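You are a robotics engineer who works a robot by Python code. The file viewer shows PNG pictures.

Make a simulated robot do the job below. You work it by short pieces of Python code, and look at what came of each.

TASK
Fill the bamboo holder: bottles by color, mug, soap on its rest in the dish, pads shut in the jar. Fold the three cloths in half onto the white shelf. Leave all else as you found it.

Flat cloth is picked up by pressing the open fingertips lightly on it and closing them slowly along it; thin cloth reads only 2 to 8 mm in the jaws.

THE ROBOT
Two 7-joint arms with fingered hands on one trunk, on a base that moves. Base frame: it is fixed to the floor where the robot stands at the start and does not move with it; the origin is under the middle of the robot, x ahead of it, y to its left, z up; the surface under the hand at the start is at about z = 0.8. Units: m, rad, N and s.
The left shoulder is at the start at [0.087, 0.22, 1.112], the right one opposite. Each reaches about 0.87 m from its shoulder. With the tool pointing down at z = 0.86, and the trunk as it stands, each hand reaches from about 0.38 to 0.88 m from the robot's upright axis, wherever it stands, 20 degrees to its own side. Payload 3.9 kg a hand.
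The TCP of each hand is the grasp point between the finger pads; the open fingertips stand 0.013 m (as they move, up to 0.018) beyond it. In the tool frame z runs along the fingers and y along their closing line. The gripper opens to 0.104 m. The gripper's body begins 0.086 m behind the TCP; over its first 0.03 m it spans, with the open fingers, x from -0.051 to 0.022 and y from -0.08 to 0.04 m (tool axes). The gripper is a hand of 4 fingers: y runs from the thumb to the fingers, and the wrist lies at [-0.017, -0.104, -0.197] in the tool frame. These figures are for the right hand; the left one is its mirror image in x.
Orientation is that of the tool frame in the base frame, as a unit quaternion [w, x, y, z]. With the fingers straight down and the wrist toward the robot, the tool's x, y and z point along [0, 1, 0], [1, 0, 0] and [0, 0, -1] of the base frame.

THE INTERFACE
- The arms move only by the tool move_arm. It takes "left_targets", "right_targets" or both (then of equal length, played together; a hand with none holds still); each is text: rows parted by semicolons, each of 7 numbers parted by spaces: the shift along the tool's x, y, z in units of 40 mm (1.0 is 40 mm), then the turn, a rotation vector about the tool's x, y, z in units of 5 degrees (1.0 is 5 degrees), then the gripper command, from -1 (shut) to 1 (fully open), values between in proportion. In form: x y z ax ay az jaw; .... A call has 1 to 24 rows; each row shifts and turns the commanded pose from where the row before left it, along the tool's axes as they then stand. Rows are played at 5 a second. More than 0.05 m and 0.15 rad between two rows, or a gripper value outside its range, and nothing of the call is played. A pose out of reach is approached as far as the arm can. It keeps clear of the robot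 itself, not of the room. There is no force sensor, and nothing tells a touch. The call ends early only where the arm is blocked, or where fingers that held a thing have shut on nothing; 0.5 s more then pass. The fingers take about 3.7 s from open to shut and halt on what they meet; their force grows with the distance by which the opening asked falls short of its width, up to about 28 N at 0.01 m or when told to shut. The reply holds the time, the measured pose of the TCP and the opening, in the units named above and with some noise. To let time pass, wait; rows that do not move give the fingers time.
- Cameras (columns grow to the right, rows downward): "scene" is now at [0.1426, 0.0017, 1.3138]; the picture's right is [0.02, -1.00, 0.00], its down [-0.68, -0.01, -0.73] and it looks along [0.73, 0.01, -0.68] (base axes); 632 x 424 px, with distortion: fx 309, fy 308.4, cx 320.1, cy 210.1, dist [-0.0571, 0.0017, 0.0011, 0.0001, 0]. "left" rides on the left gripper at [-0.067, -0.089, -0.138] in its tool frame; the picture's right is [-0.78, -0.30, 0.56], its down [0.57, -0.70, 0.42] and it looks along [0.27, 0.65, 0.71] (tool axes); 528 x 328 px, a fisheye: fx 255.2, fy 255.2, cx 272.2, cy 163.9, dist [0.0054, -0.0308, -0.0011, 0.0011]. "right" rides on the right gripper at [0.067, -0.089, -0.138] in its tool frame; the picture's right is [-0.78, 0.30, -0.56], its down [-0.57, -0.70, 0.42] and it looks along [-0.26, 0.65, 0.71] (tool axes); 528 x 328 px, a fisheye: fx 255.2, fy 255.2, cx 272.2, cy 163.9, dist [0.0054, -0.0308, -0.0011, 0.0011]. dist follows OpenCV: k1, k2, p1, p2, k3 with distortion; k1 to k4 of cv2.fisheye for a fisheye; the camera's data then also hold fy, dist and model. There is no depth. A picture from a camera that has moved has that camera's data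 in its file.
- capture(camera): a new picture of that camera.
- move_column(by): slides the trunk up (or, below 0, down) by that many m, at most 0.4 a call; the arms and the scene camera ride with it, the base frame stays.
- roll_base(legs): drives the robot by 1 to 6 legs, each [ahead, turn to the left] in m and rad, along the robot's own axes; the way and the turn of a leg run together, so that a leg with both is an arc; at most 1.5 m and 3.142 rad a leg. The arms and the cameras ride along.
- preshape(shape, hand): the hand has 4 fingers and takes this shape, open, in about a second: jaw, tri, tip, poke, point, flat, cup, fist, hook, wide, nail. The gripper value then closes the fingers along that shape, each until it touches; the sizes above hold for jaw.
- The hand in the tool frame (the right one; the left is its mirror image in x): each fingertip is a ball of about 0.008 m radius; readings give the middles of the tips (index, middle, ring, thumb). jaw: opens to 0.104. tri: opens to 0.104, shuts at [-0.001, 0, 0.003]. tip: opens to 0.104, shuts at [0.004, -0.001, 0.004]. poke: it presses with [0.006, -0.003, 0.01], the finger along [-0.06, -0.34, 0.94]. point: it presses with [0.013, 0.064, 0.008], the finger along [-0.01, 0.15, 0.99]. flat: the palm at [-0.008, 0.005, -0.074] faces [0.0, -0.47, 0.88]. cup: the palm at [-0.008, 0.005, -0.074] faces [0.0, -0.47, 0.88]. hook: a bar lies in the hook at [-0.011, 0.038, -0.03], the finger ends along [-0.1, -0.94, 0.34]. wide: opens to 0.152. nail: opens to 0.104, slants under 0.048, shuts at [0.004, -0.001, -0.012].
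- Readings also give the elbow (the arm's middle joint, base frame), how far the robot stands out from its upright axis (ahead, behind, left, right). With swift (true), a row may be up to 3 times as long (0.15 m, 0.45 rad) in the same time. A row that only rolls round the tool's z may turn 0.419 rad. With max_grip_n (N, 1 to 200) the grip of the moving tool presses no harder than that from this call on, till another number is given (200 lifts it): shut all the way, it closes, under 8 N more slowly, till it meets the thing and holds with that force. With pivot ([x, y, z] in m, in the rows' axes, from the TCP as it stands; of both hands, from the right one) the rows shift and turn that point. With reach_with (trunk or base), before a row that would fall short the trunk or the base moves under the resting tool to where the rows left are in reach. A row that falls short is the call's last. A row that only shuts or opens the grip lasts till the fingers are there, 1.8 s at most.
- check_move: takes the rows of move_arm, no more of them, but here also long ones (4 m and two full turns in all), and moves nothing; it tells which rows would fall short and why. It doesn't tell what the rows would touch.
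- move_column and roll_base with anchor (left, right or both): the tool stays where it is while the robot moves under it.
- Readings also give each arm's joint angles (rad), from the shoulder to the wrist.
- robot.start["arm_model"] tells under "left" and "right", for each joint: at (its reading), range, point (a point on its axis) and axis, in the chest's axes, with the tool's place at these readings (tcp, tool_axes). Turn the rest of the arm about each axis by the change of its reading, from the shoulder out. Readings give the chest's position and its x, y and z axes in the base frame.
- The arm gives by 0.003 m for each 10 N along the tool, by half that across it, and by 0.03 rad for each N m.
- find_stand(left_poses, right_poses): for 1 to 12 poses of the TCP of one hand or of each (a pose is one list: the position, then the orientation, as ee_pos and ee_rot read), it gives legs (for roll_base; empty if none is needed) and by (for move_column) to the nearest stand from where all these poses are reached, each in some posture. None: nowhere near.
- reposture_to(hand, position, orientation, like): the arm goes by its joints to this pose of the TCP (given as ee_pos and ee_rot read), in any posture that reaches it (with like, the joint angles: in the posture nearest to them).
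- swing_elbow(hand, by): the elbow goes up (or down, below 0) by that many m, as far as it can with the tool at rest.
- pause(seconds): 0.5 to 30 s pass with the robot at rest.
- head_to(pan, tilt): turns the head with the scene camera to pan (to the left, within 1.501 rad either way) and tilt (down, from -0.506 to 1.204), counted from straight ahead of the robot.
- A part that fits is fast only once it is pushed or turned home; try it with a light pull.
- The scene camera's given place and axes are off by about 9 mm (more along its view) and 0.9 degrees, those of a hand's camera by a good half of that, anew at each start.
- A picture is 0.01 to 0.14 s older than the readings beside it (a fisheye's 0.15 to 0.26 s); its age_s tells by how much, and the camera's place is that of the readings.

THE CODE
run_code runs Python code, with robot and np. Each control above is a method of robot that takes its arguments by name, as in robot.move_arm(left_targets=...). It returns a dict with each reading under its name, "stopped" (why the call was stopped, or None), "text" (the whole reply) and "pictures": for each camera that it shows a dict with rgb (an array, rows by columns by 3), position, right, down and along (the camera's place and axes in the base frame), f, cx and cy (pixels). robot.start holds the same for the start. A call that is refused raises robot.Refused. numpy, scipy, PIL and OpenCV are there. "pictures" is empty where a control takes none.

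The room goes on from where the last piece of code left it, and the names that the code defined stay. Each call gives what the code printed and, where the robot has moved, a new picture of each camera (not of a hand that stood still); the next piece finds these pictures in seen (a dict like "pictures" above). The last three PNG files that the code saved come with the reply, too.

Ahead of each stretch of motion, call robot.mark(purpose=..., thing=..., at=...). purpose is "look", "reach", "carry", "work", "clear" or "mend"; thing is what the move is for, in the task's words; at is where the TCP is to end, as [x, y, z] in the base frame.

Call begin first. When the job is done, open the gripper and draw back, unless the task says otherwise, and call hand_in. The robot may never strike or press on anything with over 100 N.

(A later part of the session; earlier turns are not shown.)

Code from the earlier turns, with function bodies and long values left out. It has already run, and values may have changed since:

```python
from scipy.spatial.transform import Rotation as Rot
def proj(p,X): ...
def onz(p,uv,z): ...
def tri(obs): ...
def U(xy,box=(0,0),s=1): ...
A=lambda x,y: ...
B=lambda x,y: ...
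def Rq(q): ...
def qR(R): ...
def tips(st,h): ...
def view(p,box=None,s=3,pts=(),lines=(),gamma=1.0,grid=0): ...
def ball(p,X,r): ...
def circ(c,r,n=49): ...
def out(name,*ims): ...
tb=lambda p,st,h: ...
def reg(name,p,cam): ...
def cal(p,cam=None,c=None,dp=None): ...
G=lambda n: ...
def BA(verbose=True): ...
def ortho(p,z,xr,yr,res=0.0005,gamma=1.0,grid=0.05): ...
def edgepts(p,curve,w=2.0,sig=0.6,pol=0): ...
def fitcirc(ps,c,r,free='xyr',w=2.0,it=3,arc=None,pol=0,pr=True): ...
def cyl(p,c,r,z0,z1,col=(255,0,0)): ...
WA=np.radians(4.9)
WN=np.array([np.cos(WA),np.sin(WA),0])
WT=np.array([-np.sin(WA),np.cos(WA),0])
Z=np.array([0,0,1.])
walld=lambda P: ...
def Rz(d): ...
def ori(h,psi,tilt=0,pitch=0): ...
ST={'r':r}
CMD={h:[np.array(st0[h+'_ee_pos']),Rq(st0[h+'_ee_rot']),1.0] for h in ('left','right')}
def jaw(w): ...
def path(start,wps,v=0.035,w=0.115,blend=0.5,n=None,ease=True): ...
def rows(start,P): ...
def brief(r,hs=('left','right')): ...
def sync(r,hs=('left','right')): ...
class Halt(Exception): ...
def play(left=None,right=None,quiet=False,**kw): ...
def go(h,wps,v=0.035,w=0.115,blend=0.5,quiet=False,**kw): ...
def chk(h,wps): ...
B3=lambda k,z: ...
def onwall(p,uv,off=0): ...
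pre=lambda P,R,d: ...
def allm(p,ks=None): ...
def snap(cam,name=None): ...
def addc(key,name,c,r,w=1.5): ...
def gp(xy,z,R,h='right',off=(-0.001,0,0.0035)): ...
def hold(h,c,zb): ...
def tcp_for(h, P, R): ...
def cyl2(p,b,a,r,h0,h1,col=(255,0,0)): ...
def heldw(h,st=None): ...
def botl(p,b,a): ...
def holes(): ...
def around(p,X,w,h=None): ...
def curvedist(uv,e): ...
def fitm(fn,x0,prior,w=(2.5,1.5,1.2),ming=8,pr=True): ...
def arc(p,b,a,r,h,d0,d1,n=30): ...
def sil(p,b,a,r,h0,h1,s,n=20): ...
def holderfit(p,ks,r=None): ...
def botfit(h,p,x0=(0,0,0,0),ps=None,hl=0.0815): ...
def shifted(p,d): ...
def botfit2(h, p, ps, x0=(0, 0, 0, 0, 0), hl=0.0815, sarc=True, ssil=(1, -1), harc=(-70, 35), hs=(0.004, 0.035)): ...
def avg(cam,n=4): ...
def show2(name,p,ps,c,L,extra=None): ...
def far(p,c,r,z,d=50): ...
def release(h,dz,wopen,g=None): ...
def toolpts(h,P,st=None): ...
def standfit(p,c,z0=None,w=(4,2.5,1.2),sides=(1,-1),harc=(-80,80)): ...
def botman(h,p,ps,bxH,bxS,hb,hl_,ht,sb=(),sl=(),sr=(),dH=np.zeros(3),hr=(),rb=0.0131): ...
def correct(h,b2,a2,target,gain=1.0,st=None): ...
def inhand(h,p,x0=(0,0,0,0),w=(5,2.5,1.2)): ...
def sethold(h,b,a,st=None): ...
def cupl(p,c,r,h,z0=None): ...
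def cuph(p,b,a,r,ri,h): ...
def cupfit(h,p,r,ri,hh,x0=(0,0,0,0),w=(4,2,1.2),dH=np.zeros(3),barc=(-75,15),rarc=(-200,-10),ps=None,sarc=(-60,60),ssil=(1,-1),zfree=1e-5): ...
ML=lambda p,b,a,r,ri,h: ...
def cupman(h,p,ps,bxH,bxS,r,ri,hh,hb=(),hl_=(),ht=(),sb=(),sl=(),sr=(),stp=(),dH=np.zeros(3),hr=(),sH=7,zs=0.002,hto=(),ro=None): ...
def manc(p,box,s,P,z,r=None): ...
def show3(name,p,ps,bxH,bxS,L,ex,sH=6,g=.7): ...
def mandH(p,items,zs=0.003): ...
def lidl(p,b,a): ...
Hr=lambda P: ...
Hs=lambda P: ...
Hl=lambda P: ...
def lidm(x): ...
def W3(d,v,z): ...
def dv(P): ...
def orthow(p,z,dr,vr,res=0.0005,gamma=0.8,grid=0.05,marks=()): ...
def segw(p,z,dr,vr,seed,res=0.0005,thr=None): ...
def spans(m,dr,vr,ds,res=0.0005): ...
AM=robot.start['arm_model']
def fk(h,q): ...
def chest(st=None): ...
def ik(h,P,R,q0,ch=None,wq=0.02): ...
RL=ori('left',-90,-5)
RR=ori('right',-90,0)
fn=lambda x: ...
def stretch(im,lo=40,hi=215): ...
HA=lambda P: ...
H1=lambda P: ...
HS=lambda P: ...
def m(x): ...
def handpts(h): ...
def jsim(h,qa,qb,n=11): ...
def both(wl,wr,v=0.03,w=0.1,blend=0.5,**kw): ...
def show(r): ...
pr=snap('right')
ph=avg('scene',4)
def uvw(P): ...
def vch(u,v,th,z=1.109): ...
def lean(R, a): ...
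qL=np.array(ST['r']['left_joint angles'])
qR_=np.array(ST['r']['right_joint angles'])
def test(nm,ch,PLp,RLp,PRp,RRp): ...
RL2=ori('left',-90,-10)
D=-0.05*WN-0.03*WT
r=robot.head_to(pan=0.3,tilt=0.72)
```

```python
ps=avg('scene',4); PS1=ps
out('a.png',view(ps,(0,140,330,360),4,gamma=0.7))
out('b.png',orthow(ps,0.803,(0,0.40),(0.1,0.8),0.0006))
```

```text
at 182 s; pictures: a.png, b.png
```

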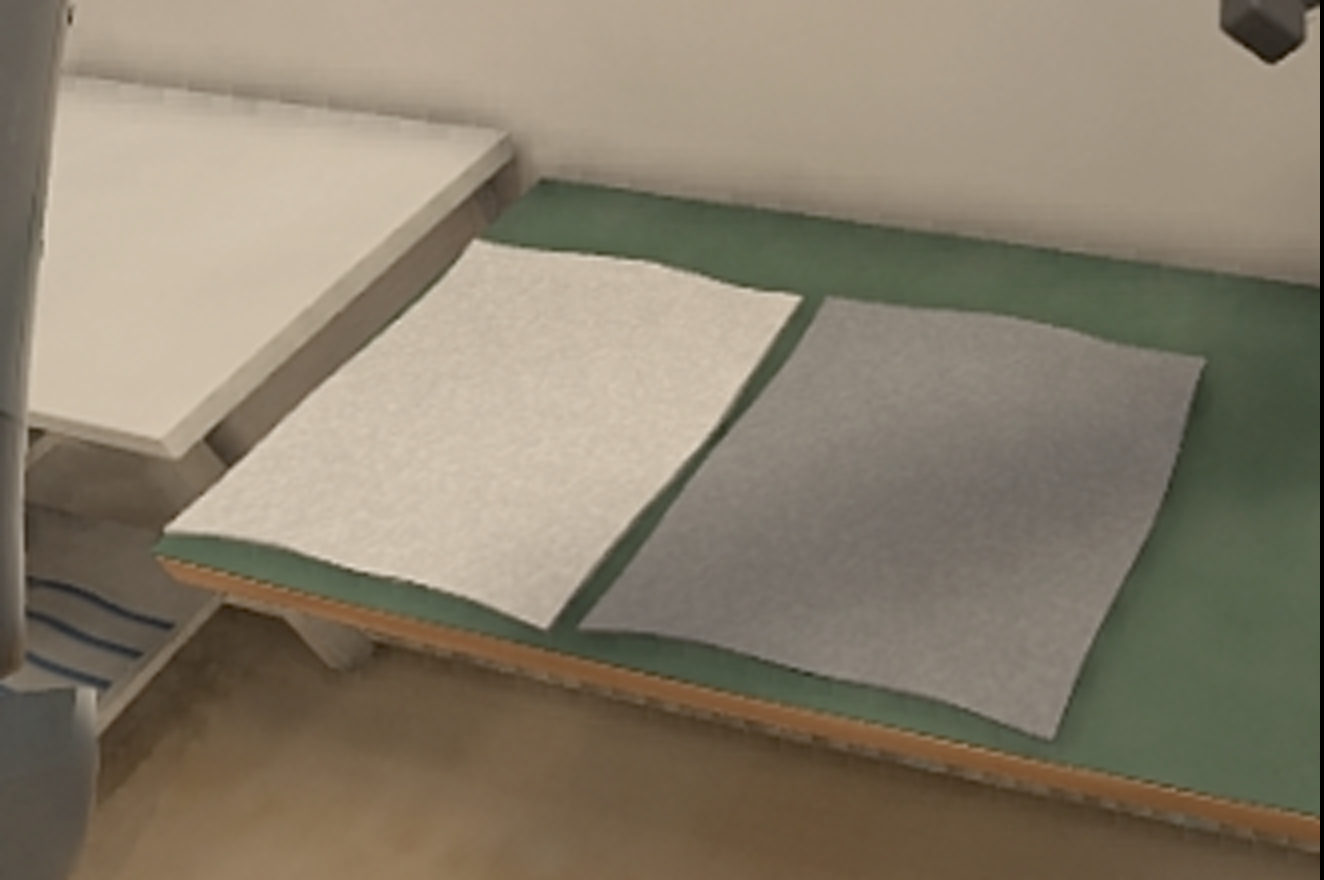

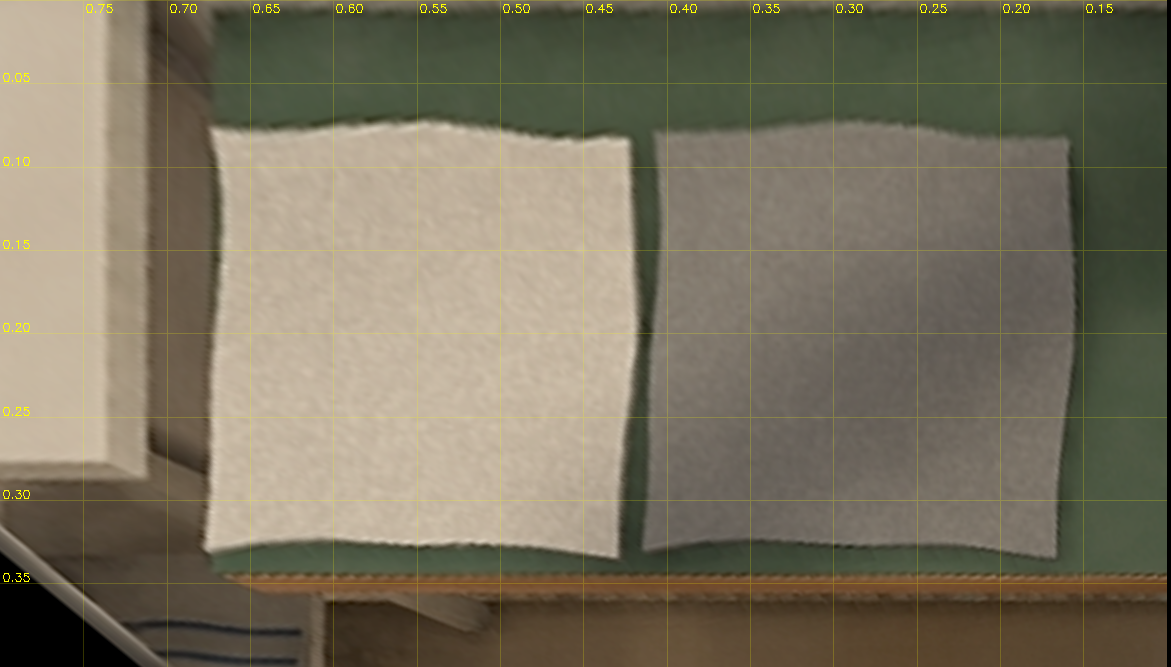

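```python
def base(r=None):
    r=r or ST['r']; x,y,h=r['robot x, y, heading']; P=np.array([x,y,0]); return P@WN,P@WT,np.degrees(h-WA)
def roll(legs,**kw):
    r=robot.roll_base(legs=[[float(a),float(b)] for a,b in legs],**kw); ST['r']=r; sync(r)
    print('t',r['t'],'stopped',r['stopped'],'base',np.round(base(r),3),r['stands out'],'w',r['left_gripper_width'],r['right_gripper_width'])
    return r
r0=ST['r']
r=roll([[0.157,1.656]])
u,v,th=base()
if not r['stopped'] and abs(th-90)<4 and 0.085<u<0.125:
    L=0.89-v; want=90-np.degrees((0.10-u)/L)     # mean heading that ends at u=0.10
    r=roll([[L,np.radians(np.clip(2*(want-th),-5,5))]])
print(r['text'])
```

```text
t 186.7 stopped None base [ 0.103  0.096 90.784] [0.62, 0.24, 0.4, 0.48] w 0.0111 0.0152
t 191.2 stopped None base [ 0.098  0.891 89.122] [0.62, 0.24, 0.4, 0.48] w 0.0111 0.0152
t: 191.2
left_ee_pos: [-0.0568, 1.4615, 0.9789]
left_ee_rot: [-0.033, 0.648, 0.761, 0.027]
left_gripper_width: 0.0111
left_shape: tri
left_fingertips: [[-0.0083, 0.0099, 0.0026], [0.0103, 0.0098, 0.0024], [0.0303, -0.0046, -0.0639], [0.0, -0.0097, 0.0013]]
left_joint angles: [2.199, 0.948, -2.086, 1.698, 2.765, -0.682, -1.002]
left_elbow: [-0.3181, 1.1659, 1.3129]
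right_ee_pos: [-0.03, 1.2697, 0.9787]
right_ee_rot: [0.0, 0.76, -0.65, 0.0]
right_gripper_width: 0.0152
right_shape: tip
right_fingertips: [[0.0077, 0.0096, 0.0021], [-0.0111, -0.002, -0.0562], [-0.0297, -0.0057, -0.0636], [0.0008, -0.0113, 0.0012]]
right_joint angles: [1.649, 1.166, -1.496, 2.044, -0.97, 0.834, 2.491]
right_elbow: [0.403, 1.224, 1.208]
trunk travel left (down, up): [-0.562, 0.378]
robot x, y, heading: [0.0212, 0.8959, 1.641]
stands out: [0.62, 0.24, 0.4, 0.48]
chest position: [0.0235, 0.8951, 1.1092]
chest axes: [[-0.0739, 0.9973, 0.0005], [-0.9973, -0.0739, -0.0001], [0.0, -0.0005, 1.0]]
head pan, tilt: [0.298, 0.721]
at 191 s; pictures: scene, right, left
```

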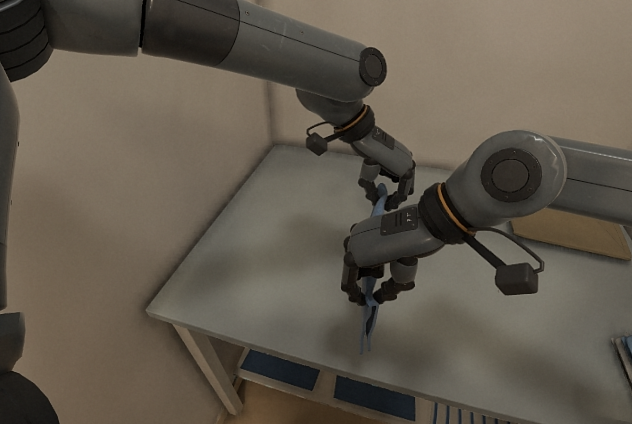

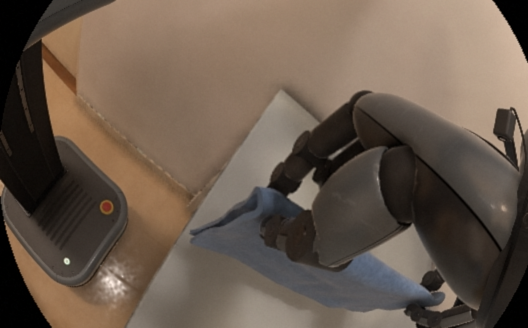

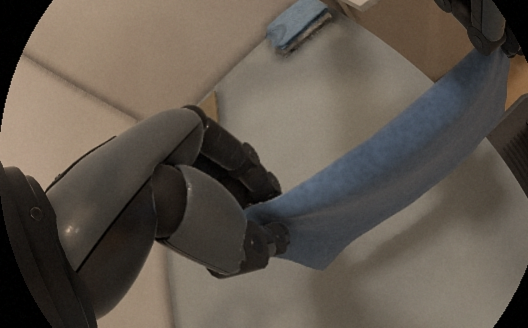

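```python
ps=snap('scene'); pr=snap('right')
X,e=tri([(ps,(363,353)),(pr,(191,234))]); print('bottom corner',X,e)
if X[2]>0.855:
    u,v,th=base()
    r=roll([[-0.076,np.radians(2-th)]]); show(r)
```

```text
bottom corner [-0.0189  1.2425  0.866 ] [array([0.3, 0.6]), array([ 0.9, -0.1])]
t 196.0 stopped None base [0.051 0.841 1.804] [0.62, 0.24, 0.4, 0.48] w 0.0107 0.0122
left tri w 0.0107 tool [[-0.0083, 0.0099, 0.0026], [0.0103, 0.0098, 0.0024], [0.0303, -0.0046, -0.0639], [-0.0011, -0.0086, 0.0008]] 
    dvz [[0.116, 0.8844, 0.9749], [0.0976, 0.8867, 0.9767], [0.0851, 0.9026, 1.0444], [0.1112, 0.9036, 0.9773]]
right tip w 0.0122 tool [[0.0077, 0.0084, 0.003], [-0.0111, -0.002, -0.0562], [-0.0297, -0.0057, -0.0636], [-0.0011, -0.0104, 0.0015]] 
    dvz [[0.3104, 0.8835, 0.9751], [0.2906, 0.8754, 1.0343], [0.2717, 0.8738, 1.0417], [0.2996, 0.8659, 0.9766]]
at 196 s; pictures: scene, right, left
```

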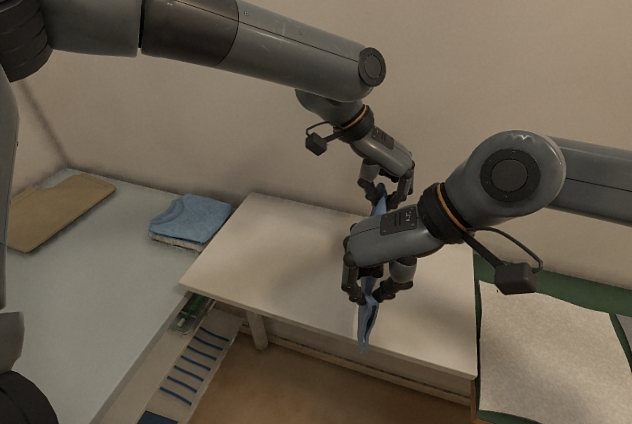

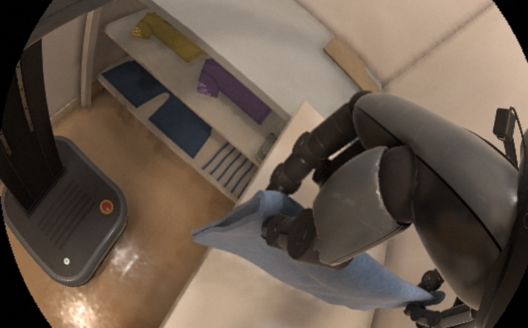

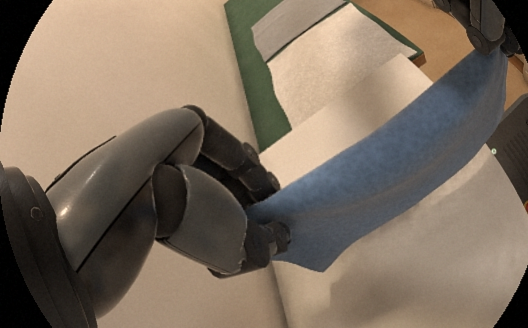

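```python
ps=avg('scene',4); pl=avg('left',3); pr=avg('right',3); PS2=ps
SH=[(0.003,0.692),(0.297,0.692),(0.297,1.222),(0.003,1.222),(0.003,0.692)]
def poly(pts,z,n=12):
    return np.array([W3(*(np.array(a)*(1-t)+np.array(b)*t),z) for a,b in zip(pts,pts[1:]) for t in np.linspace(0,1,n)])
out('a.png',view(ps,(160,160,520,424),4,lines=[poly(SH,0.835)],gamma=0.7))
out('b.png',view(pl,(200,0,528,328),3,lines=[poly(SH,0.835)],gamma=0.9))
out('c.png',view(pr,(140,70,460,328),4,lines=[poly(SH,0.835)],gamma=0.9))
```

```text
at 197 s; pictures: a.png, b.png, c.png
```

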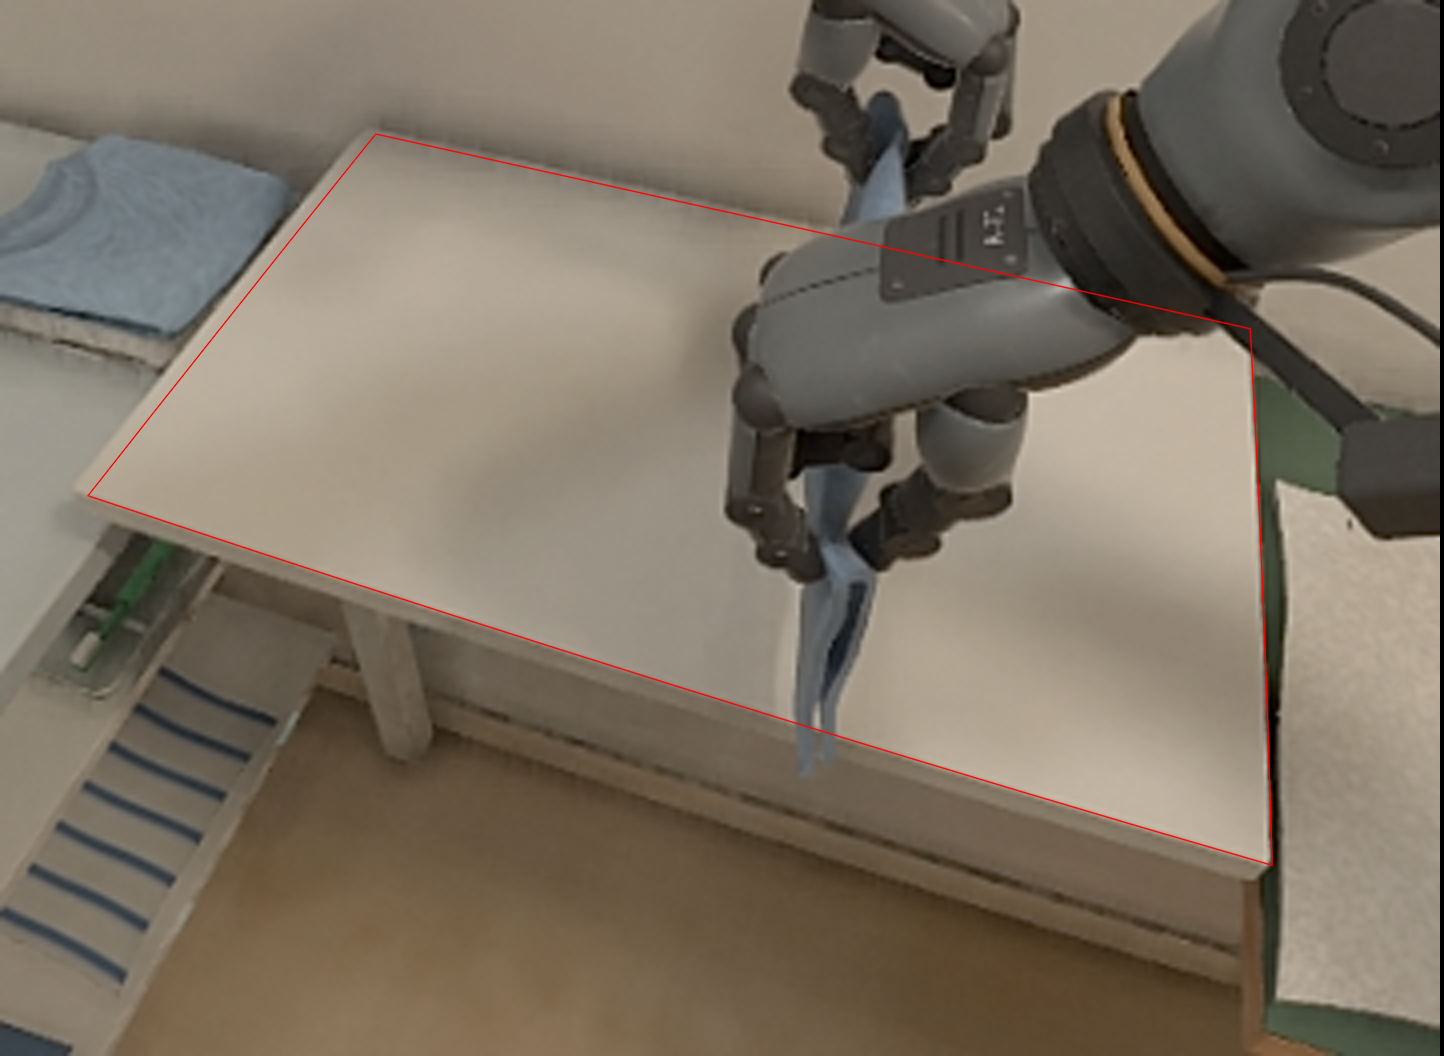

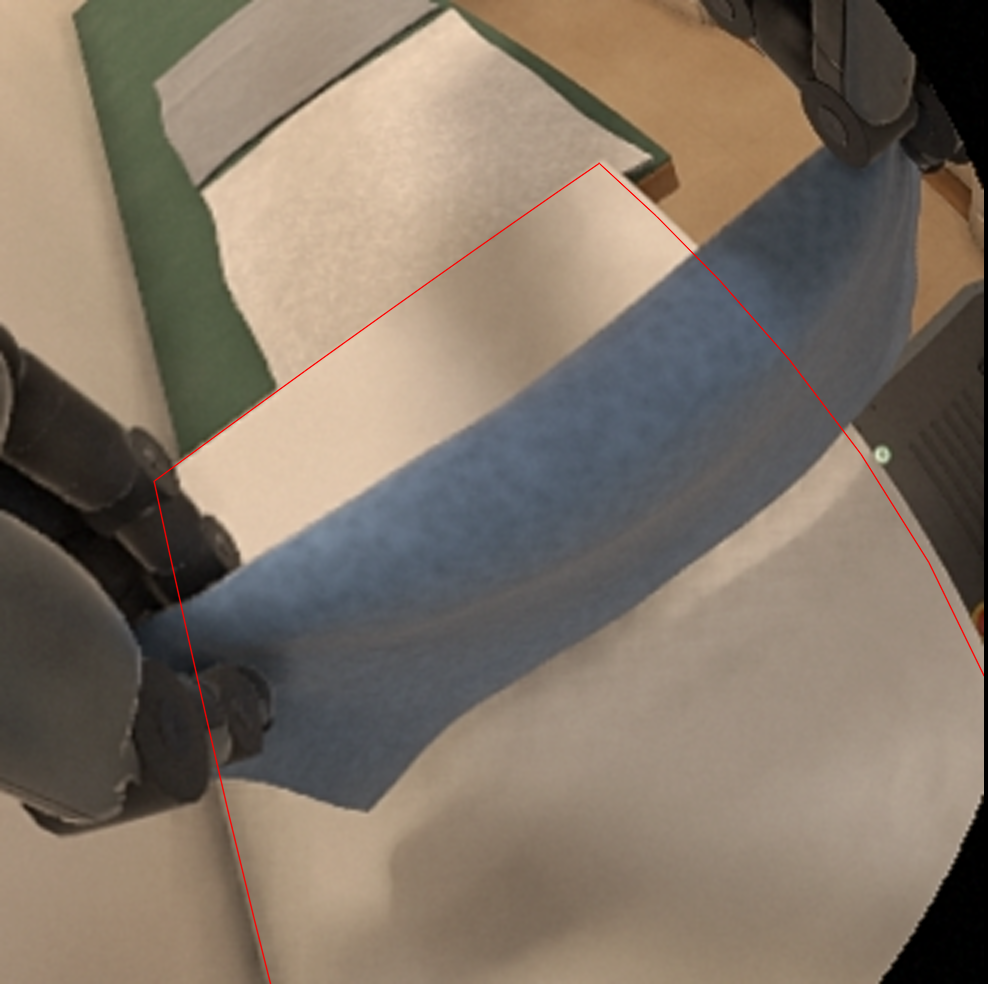

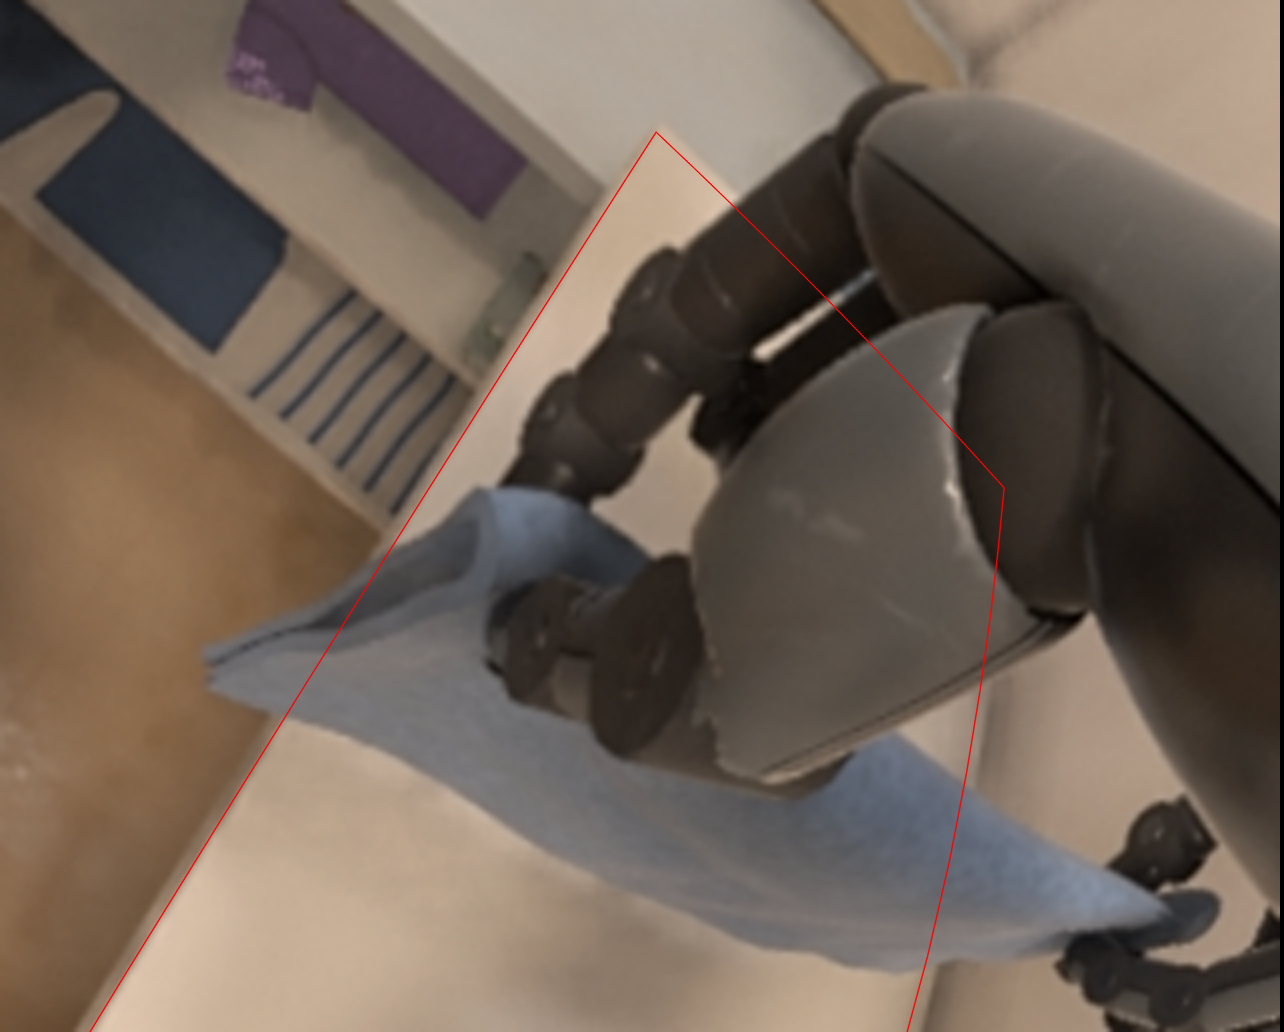

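```python
X1,e1=tri([(ps,U((1270,867),(160,160),4)),(pl,U((606,160),(200,0),3))]); X2,e2=tri([(ps,U((75,492),(160,160),4)),(pr,U((660,124),(140,70),4))])
print(dv(X1),X1[2],e1,dv(X2),X2[2],e2)
ZS=0.837
SPAN=np.linalg.norm(CMD['left'][0]-CMD['right'][0]); print('span',SPAN)
RL2=ori('left',-90,-12)
def laywps(ve,dfar,span,s=0.108,dz=(0,0),lmax=18):
    K=[(0.012,s+0.024,0),(-0.015,s-0.003,-2),(-0.045,s-0.023,-7),(-0.075,0.058,-12),(-0.098,0.033,-16),(-s-0.004,0.021,-18)]
    wl=[(W3(dfar,ve+a,ZS+b+dz[0]),lean(RL2,l*lmax/18),-1.0) for a,b,l in K]
    wr=[(W3(dfar+span,ve+a,ZS+b+dz[1]),lean(RR,l*lmax/18),-1.0) for a,b,l in K]
    return wl,wr
wl,wr=laywps(1.197,0.064,0.194)
def chk2(wl,wr):
    r=robot.check_move(left_targets=rows(CMD['left'],[(w[0],w[1],-1.0) for w in wl]),right_targets=rows(CMD['right'],[(w[0],w[1],-1.0) for w in wr])); print(r['text'])
chk2(wl,wr)
```

```text
[0.2998 0.6942] 0.837134047981308 [array([-0.6,  0.3]), array([-0.6, -0.3])] [0.2977 1.2282] 0.8361733120527642 [array([ 0. , -0.1]), array([-0.1, -0. ])]
span 0.19358292796628526
every row is in reach
left fingertips at the last pose, as now bent (base frame): [[0.563, 1.129, 0.851], [0.582, 1.129, 0.855], [0.587, 1.122, 0.926], [0.568, 1.146, 0.86]]
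right fingertips at the last pose, as now bent (base frame): [[0.367, 1.13, 0.858], [0.388, 1.102, 0.912], [0.408, 1.099, 0.918], [0.378, 1.112, 0.853]]
at 197 s; pictures: scene
```

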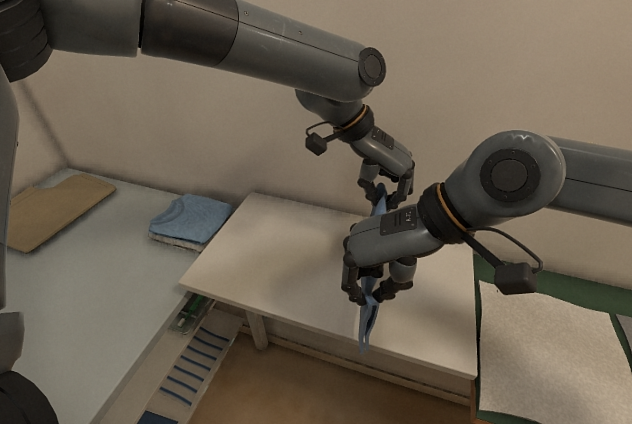

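```python
def pair(wl,wr,v=0.03,w=0.1,blend=0.5,sf=None):
    """both hands on one time base"""
    K={}
    for h,W in (('left',wl),('right',wr)):
        K[h]=[(np.array(CMD[h][0],float),CMD[h][1],CMD[h][2])]+[(np.array(x[0],float),x[1],x[2]) for x in W]
    T=[0]
    for i in range(len(wl)):
        dt=max(max(np.linalg.norm(K[h][i+1][0]-K[h][i][0])/v,Rot.from_matrix(K[h][i][1].T@K[h][i+1][1]).magnitude()/w) for h in K)
        T.append(T[-1]+max(dt,0.3)/(sf[i] if sf else 1))
    T=np.array(T); N=int(np.ceil(T[-1]+1)); sp=np.ones(N); sp[0]=sp[-1]=0.5; ts=np.cumsum(sp)/sp.sum()*T[-1]
    def at(h,t):
        t=np.clip(t,0,T[-1]); i=min(np.searchsorted(T,t,side='right')-1,len(T)-2); u=(t-T[i])/(T[i+1]-T[i]); a,b=K[h][i],K[h][i+1]
        return a[0]+(b[0]-a[0])*u,a[1]@Rot.from_rotvec(Rot.from_matrix(a[1].T@b[1]).as_rotvec()*u).as_matrix(),a[2]+(b[2]-a[2])*u
    O={}
    for h in K:
        o=[]
        for t in ts:
            p,R,g=at(h,t); b=min(blend,t,T[-1]-t)
            if b>1e-6: p=(at(h,t-b)[0]+p+at(h,t+b)[0])/3
            o.append((p,R,g))
        O[h]=o
    return O
robot.mark(purpose='carry',thing='blue cloth',at=[float(x) for x in wr[-1][0]])
CMD['left'][2]=CMD['right'][2]=-1.0
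O=pair(wl,wr,v=0.03,w=0.1,blend=0.7,sf=[1,0.55,0.55,0.55,0.5,0.4]); print(len(O['left']))
r=play(**O); show(r)
pl=snap('left'); pr=snap('right'); ps=snap('scene')
out('a.png',view(pl,None,2,gamma=0.8)); out('c.png',view(pr,None,2,gamma=0.8))
out('b.png',view(ps,(130,130,390,360),4,gamma=0.7))
```

```text
23
t 201.8 stopped None
 left [0.5694, 1.138, 0.8584] err mm [0.2 0.2 0.4] deg [-0.2 -0.3 -0. ] w 0.0107 q [ 1.78  1.13 -1.96  1.63  2.18 -0.8  -1.16] elb [0.23 1.26 1.22]
 right [0.3758, 1.1206, 0.8579] err mm [-0.1 -0.6 -0.1] deg [-0.1 -0.2 -0.2] w 0.0122 q [ 1.43  0.49 -1.58  1.52 -1.07  0.34  2.48] elb [0.38 0.63 1.1 ]
left tri w 0.0107 tool [[-0.0083, 0.0099, 0.0026], [0.0103, 0.0098, 0.0024], [0.0303, -0.0046, -0.0639], [-0.0012, -0.0101, 0.0011]] 
    dvz [[0.0714, 1.0771, 0.8513], [0.0532, 1.0759, 0.8553], [0.0478, 1.0686, 0.9254], [0.0648, 1.0952, 0.8602]]
right tip w 0.0122 tool [[0.0077, 0.0084, 0.003], [-0.0111, -0.002, -0.0562], [-0.0297, -0.0057, -0.0636], [-0.0011, -0.0104, 0.0015]] 
    dvz [[0.2659, 1.0933, 0.8576], [0.2473, 1.0652, 0.9108], [0.2287, 1.0594, 0.9168], [0.2571, 1.075, 0.8533]]
at 202 s; pictures: scene, right, left, a.png, c.png, b.png
```

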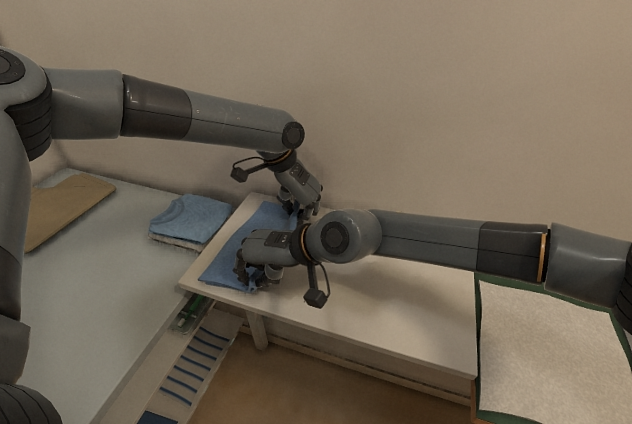

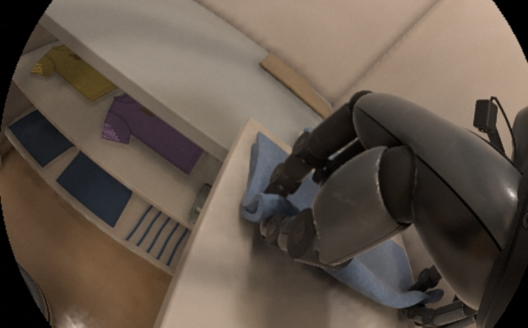

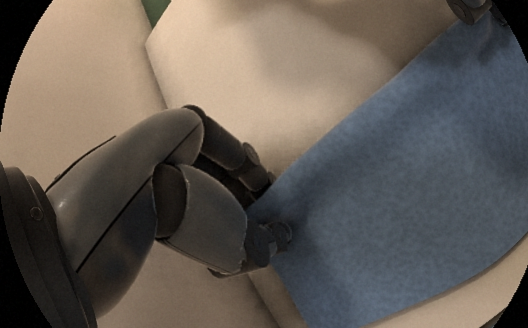

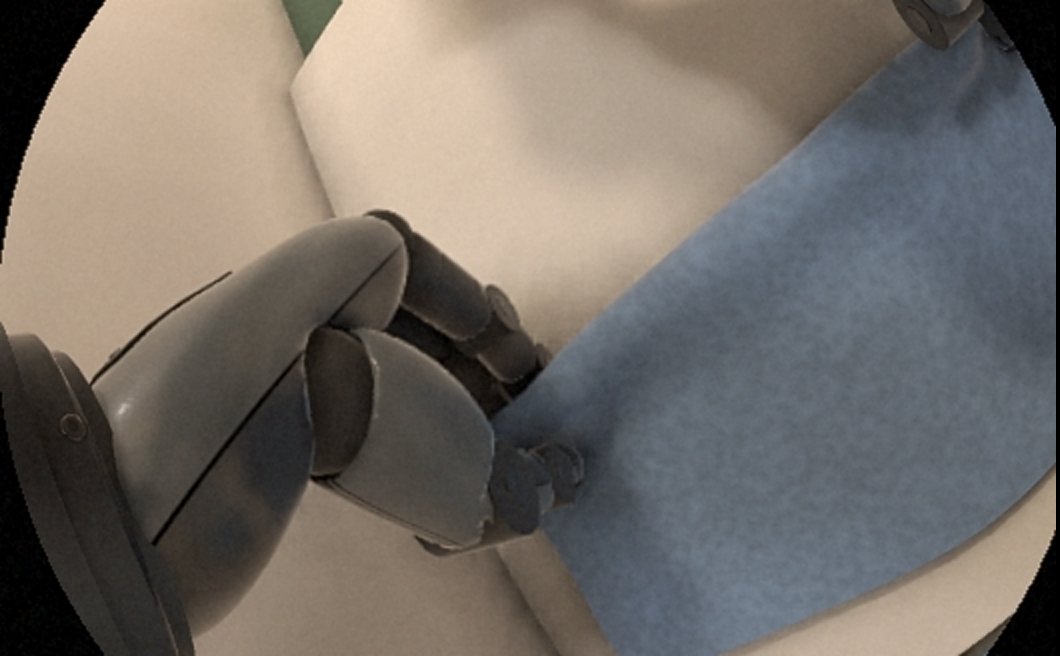

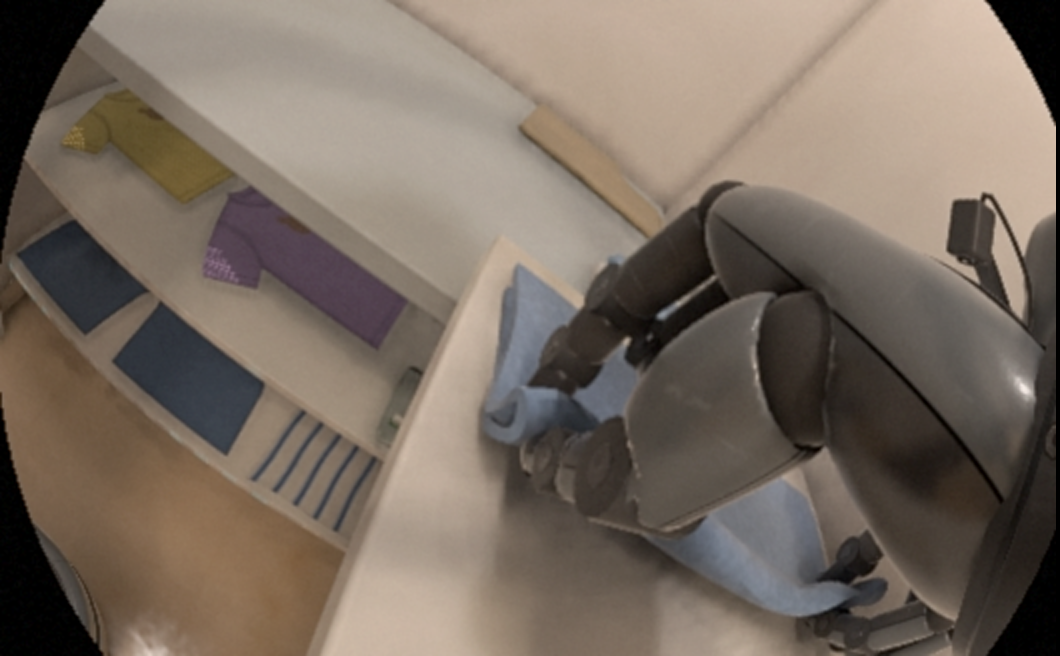

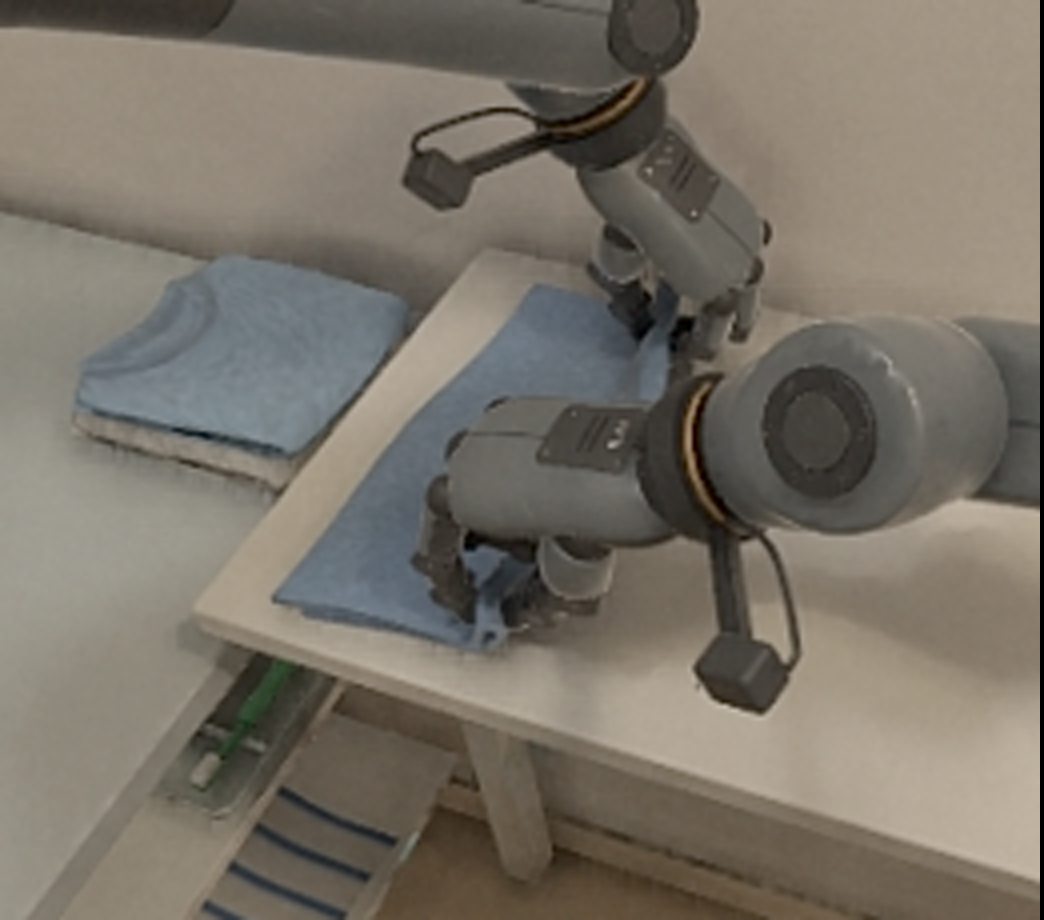

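```python
def release(wend=0.05,tail=None):
    P0={h:CMD[h][0].copy() for h in CMD}; R0_={h:CMD[h][1].copy() for h in CMD}
    K=[(0,0,0.02),(-0.003,0.001,0.0255),(-0.007,0.0025,0.031),(-0.011,0.004,0.0365),(-0.016,0.0055,0.042),(-0.022,0.007,wend),(-0.030,0.008,wend),(-0.040,0.010,wend),(-0.052,0.015,wend),(-0.066,0.025,wend),(-0.084,0.040,wend),(-0.105,0.055,wend),(-0.125,0.066,wend),(-0.138,0.072,wend)]
    ul=[0]*8+[1,3,7,11,15,18]
    O={h:[(P0[h]+WT*a+Z*b+(-WN*0.012*l/18),lean(R0_[h],l),jaw(w)) for (a,b,w),l in zip(K,ul)] for h in ('left','right')}
    return O
O=release()
robot.mark(purpose='clear',thing='blue cloth',at=[float(x) for x in O['right'][-1][0]])
r=play(**O); show(r)
pl=snap('left'); pr=snap('right'); ps=avg('scene',3)
out('b.png',view(ps,(150,150,390,340),5,gamma=0.7))
out('a.png',orthow(ps,0.843,(-0.02,0.33),(0.95,1.27),0.0006),orthow(pr,0.843,(-0.02,0.33),(0.95,1.27),0.0006))
```

```text
t 205.7 stopped None
 left [0.5696, 0.9986, 0.9308] err mm [ 0.5 -0.7  0.8] deg [ 0.3  0.1 -0. ] w 0.0477 q [ 1.81  1.1  -1.76  1.69  2.38 -0.74 -1.07] elb [0.24 1.25 1.23]
 right [0.3756, 0.9822, 0.931] err mm [-0.2 -0.5  1. ] deg [ 0.  -0.1 -0.1] w 0.0477 q [ 1.7   0.88 -1.62  1.84 -1.08  0.67  2.68] elb [0.36 0.55 1.2 ]
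left tri w 0.0477 tool [[-0.0101, 0.0313, 0.0038], [0.0108, 0.0329, 0.0039], [0.0297, -0.0073, -0.0538], [0.0002, -0.0341, 0.0028]] 
    dvz [[0.0846, 0.915, 0.9248], [0.0642, 0.9134, 0.9291], [0.0576, 0.9533, 0.9896], [0.0747, 0.9804, 0.9283]]
right tip w 0.0477 tool [[0.0102, 0.033, 0.004], [-0.0109, -0.0033, -0.046], [-0.0297, -0.0069, -0.0537], [-0.0004, -0.0326, 0.003]] 
    dvz [[0.2803, 0.9795, 0.927], [0.2594, 0.9432, 0.977], [0.2406, 0.9396, 0.9848], [0.2698, 0.9139, 0.928]]
at 206 s; pictures: scene, right, left, b.png, a.png
```

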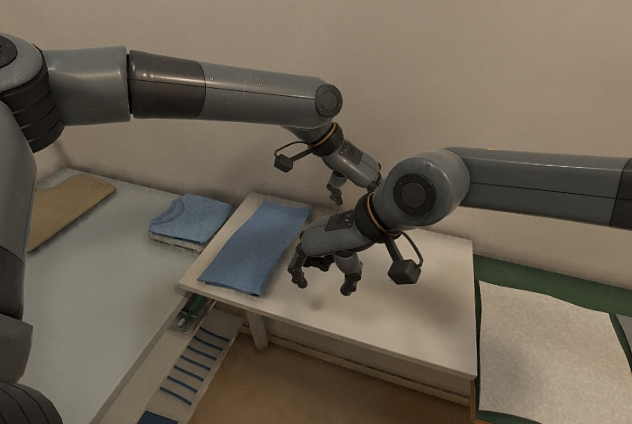

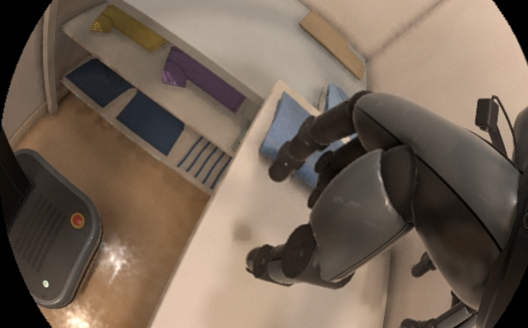

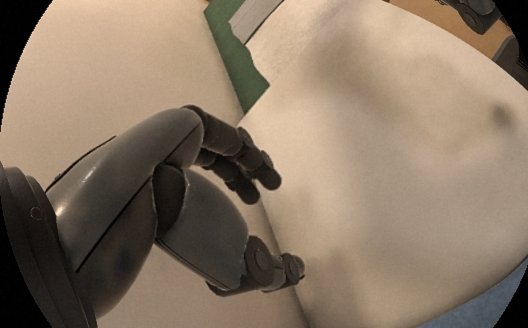

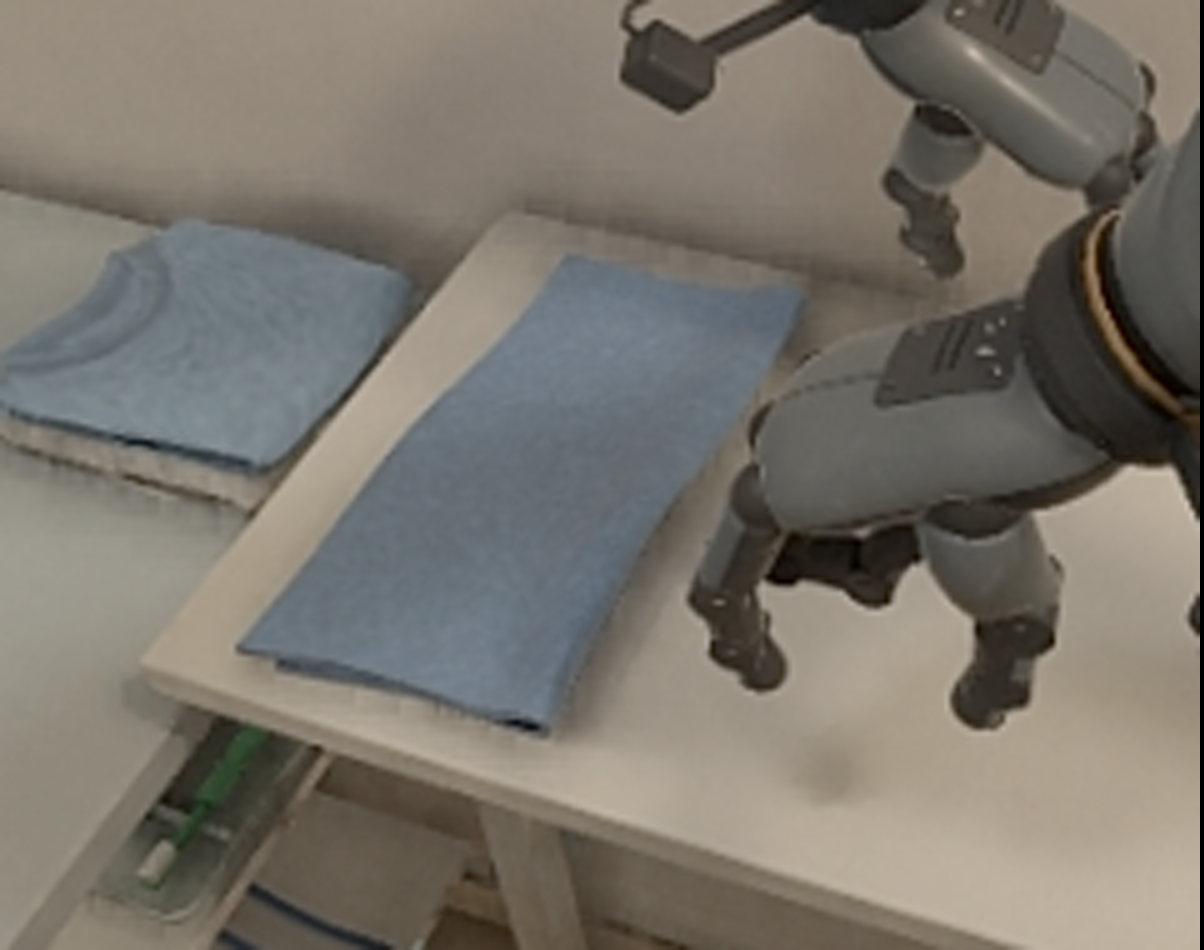

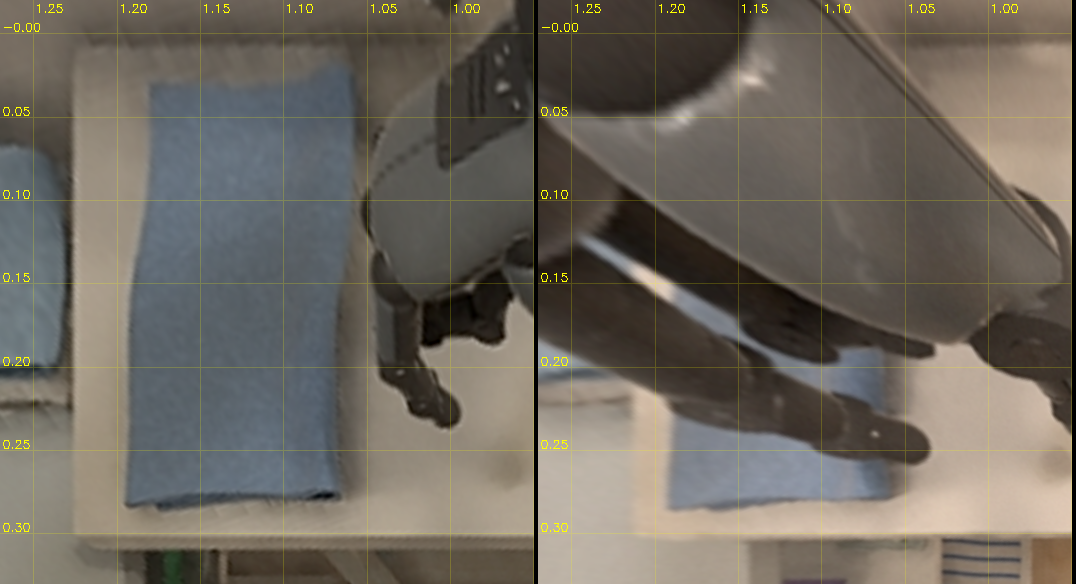

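```python
def torob(P,R,b_from):
    """pose as seen from a virtual base b_from=(u,v,th), re-expressed for the present base"""
    u,v,th=base(); Q=Rz(th-b_from[2])
    return u*WN+v*WT+Q@(np.array(P)-b_from[0]*WN-b_from[1]*WT), Q@R
BG=(0.122,0.772,-44)
GL=W3(0.106,0.286,0.812); GR=W3(0.300,0.290,0.812)
fw=Rz(BG[2])@WN
wl=[torob(GL+Z*0.11-fw*0.15,RL,BG),torob(GL+Z*0.04,RL,BG),torob(GL,RL,BG),torob(GL+Z*0.16,RL,BG)]
wr=[torob(GR+Z*0.11-fw*0.15,RR,BG),torob(GR+Z*0.04,RR,BG),torob(GR,RR,BG),torob(GR+Z*0.16,RR,BG)]
for a,b in zip(wl,wr): print(uvw(a[0]),uvw(b[0]))
chk2(wl,wr)
qL=np.array(ST['r']['left_joint angles']); qR_=np.array(ST['r']['right_joint angles'])
test('mid',chest(),wl[0][0],wl[0][1],wr[0][0],wr[0][1])
test('grey',vch(*BG),GL,RL,GR,RR)
print('left hand pts u',np.round((wl[0][0]+handpts('left')@wl[0][1].T)@WN,3))
```

```text
[0.598 0.856 0.922] [0.46  0.72  0.922]
[0.748 0.861 0.852] [0.61  0.725 0.852]
[0.748 0.861 0.812] [0.61  0.725 0.812]
[0.748 0.861 0.972] [0.61  0.725 0.972]
every row is in reach
left fingertips at the last pose, as now bent (base frame): [[0.69, 0.894, 0.968], [0.704, 0.909, 0.97], [0.682, 0.945, 1.029], [0.645, 0.943, 0.97]]
right fingertips at the last pose, as now bent (base frame): [[0.514, 0.786, 0.968], [0.554, 0.78, 1.018], [0.569, 0.793, 1.026], [0.571, 0.753, 0.969]]
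mid
   left e 0.001 q [ 2.58  0.45 -2.5   1.97  2.86  0.   -0.14] marg 0.00 elb [0.299 1.013 1.374]
   right e 0.000 q [ 1.58  1.33 -1.72  1.86 -0.71  1.29  1.35] marg 0.66 elb [0.327 0.406 1.196]
grey
   left e 0.000 q [ 1.59  0.62 -1.83  1.36  1.45 -0.47  0.4 ] marg 0.73 elb [0.585 0.714 1.146]
   right e 0.000 q [ 1.45  0.83 -1.85  1.05 -0.59  1.39  1.  ] marg 0.62 elb [0.135 0.279 1.125]
left hand pts u [0.599 0.615 0.573 0.656 0.63  0.458 0.47  0.656]
at 206 s; pictures: scene
```

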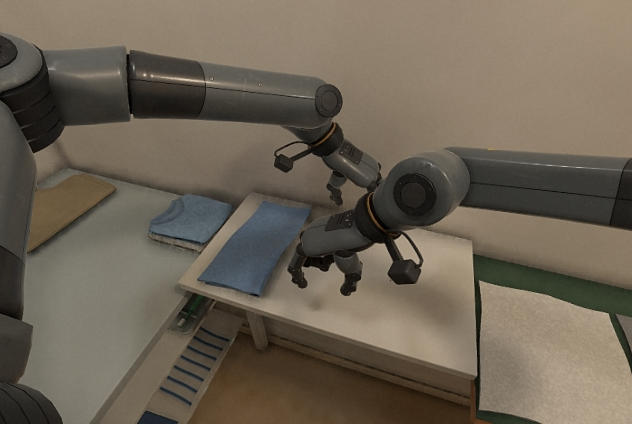

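```python
robot.mark(purpose='reach',thing='grey cloth',at=[float(x) for x in GR])
g=jaw(0.056)
O=pair([(wl[0][0],wl[0][1],g)],[(wr[0][0],wr[0][1],g)],v=0.035,w=0.115); print(len(O['left']))
r=play(**O)
def clear_check(legs,r=None):
    r=r or ST['r']; u,v,th=base(r); b=u*WN+v*WT
    pts=[(np.array(r[h+'_elbow'])-b,0.085) for h in ('left','right')]
    for h in ('left','right'):
        P=np.array(r[h+'_ee_pos']); R=Rq(r[h+'_ee_rot']); s=1 if h=='right' else -1
        pts+=[(p-b,0.012) for p in P+handpts(h)@R.T]+[(P+R@np.array([-0.017*s,-0.104,-0.197])-b,0.055)]
    lo,hi=9,-9; a=th
    for L,t in legs:
        for k in range(20):
            a+=np.degrees(t)/20; u+=L/20*np.cos(np.radians(a)); v+=L/20*np.sin(np.radians(a))
            for p,rad in pts:
                x=u+(Rz(a-th)@p)@WN; lo=min(lo,x-rad); hi=max(hi,x+rad)
    print('end',np.round([u,v,a],3),'u range %.3f %.3f'%(lo,hi)); return lo>-0.31 and hi<0.70
u,v,th=base()
legs=[[0,np.radians(BG[2]-th)],[0.099,0]]
if clear_check(legs): r=roll(legs)
```

```text
9
t 208.0 stopped None
 left [0.5229, 0.9043, 0.9217] err mm [ 0.4 -0.1 -0.3] deg [-0.  -0.1  0.3] w 0.0551 q [ 2.6   0.42 -2.54  2.02  2.52  0.08  0.21] elb [0.21 1.03 1.37]
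 right [0.3959, 0.7563, 0.9221] err mm [-0.6 -0.5  0.1] deg [ 0.   0.3 -0. ] w 0.0559 q [ 1.35  1.32 -1.44  1.84 -0.82  1.37  1.44] elb [0.29 0.42 1.16]
end [  0.122   0.772 -44.   ] u range -0.160 0.669
t 211.8 stopped None base [  0.119   0.772 -44.033] [0.61, 0.24, 0.28, 0.52] w 0.0551 0.0559
at 212 s; pictures: scene, right, left
```

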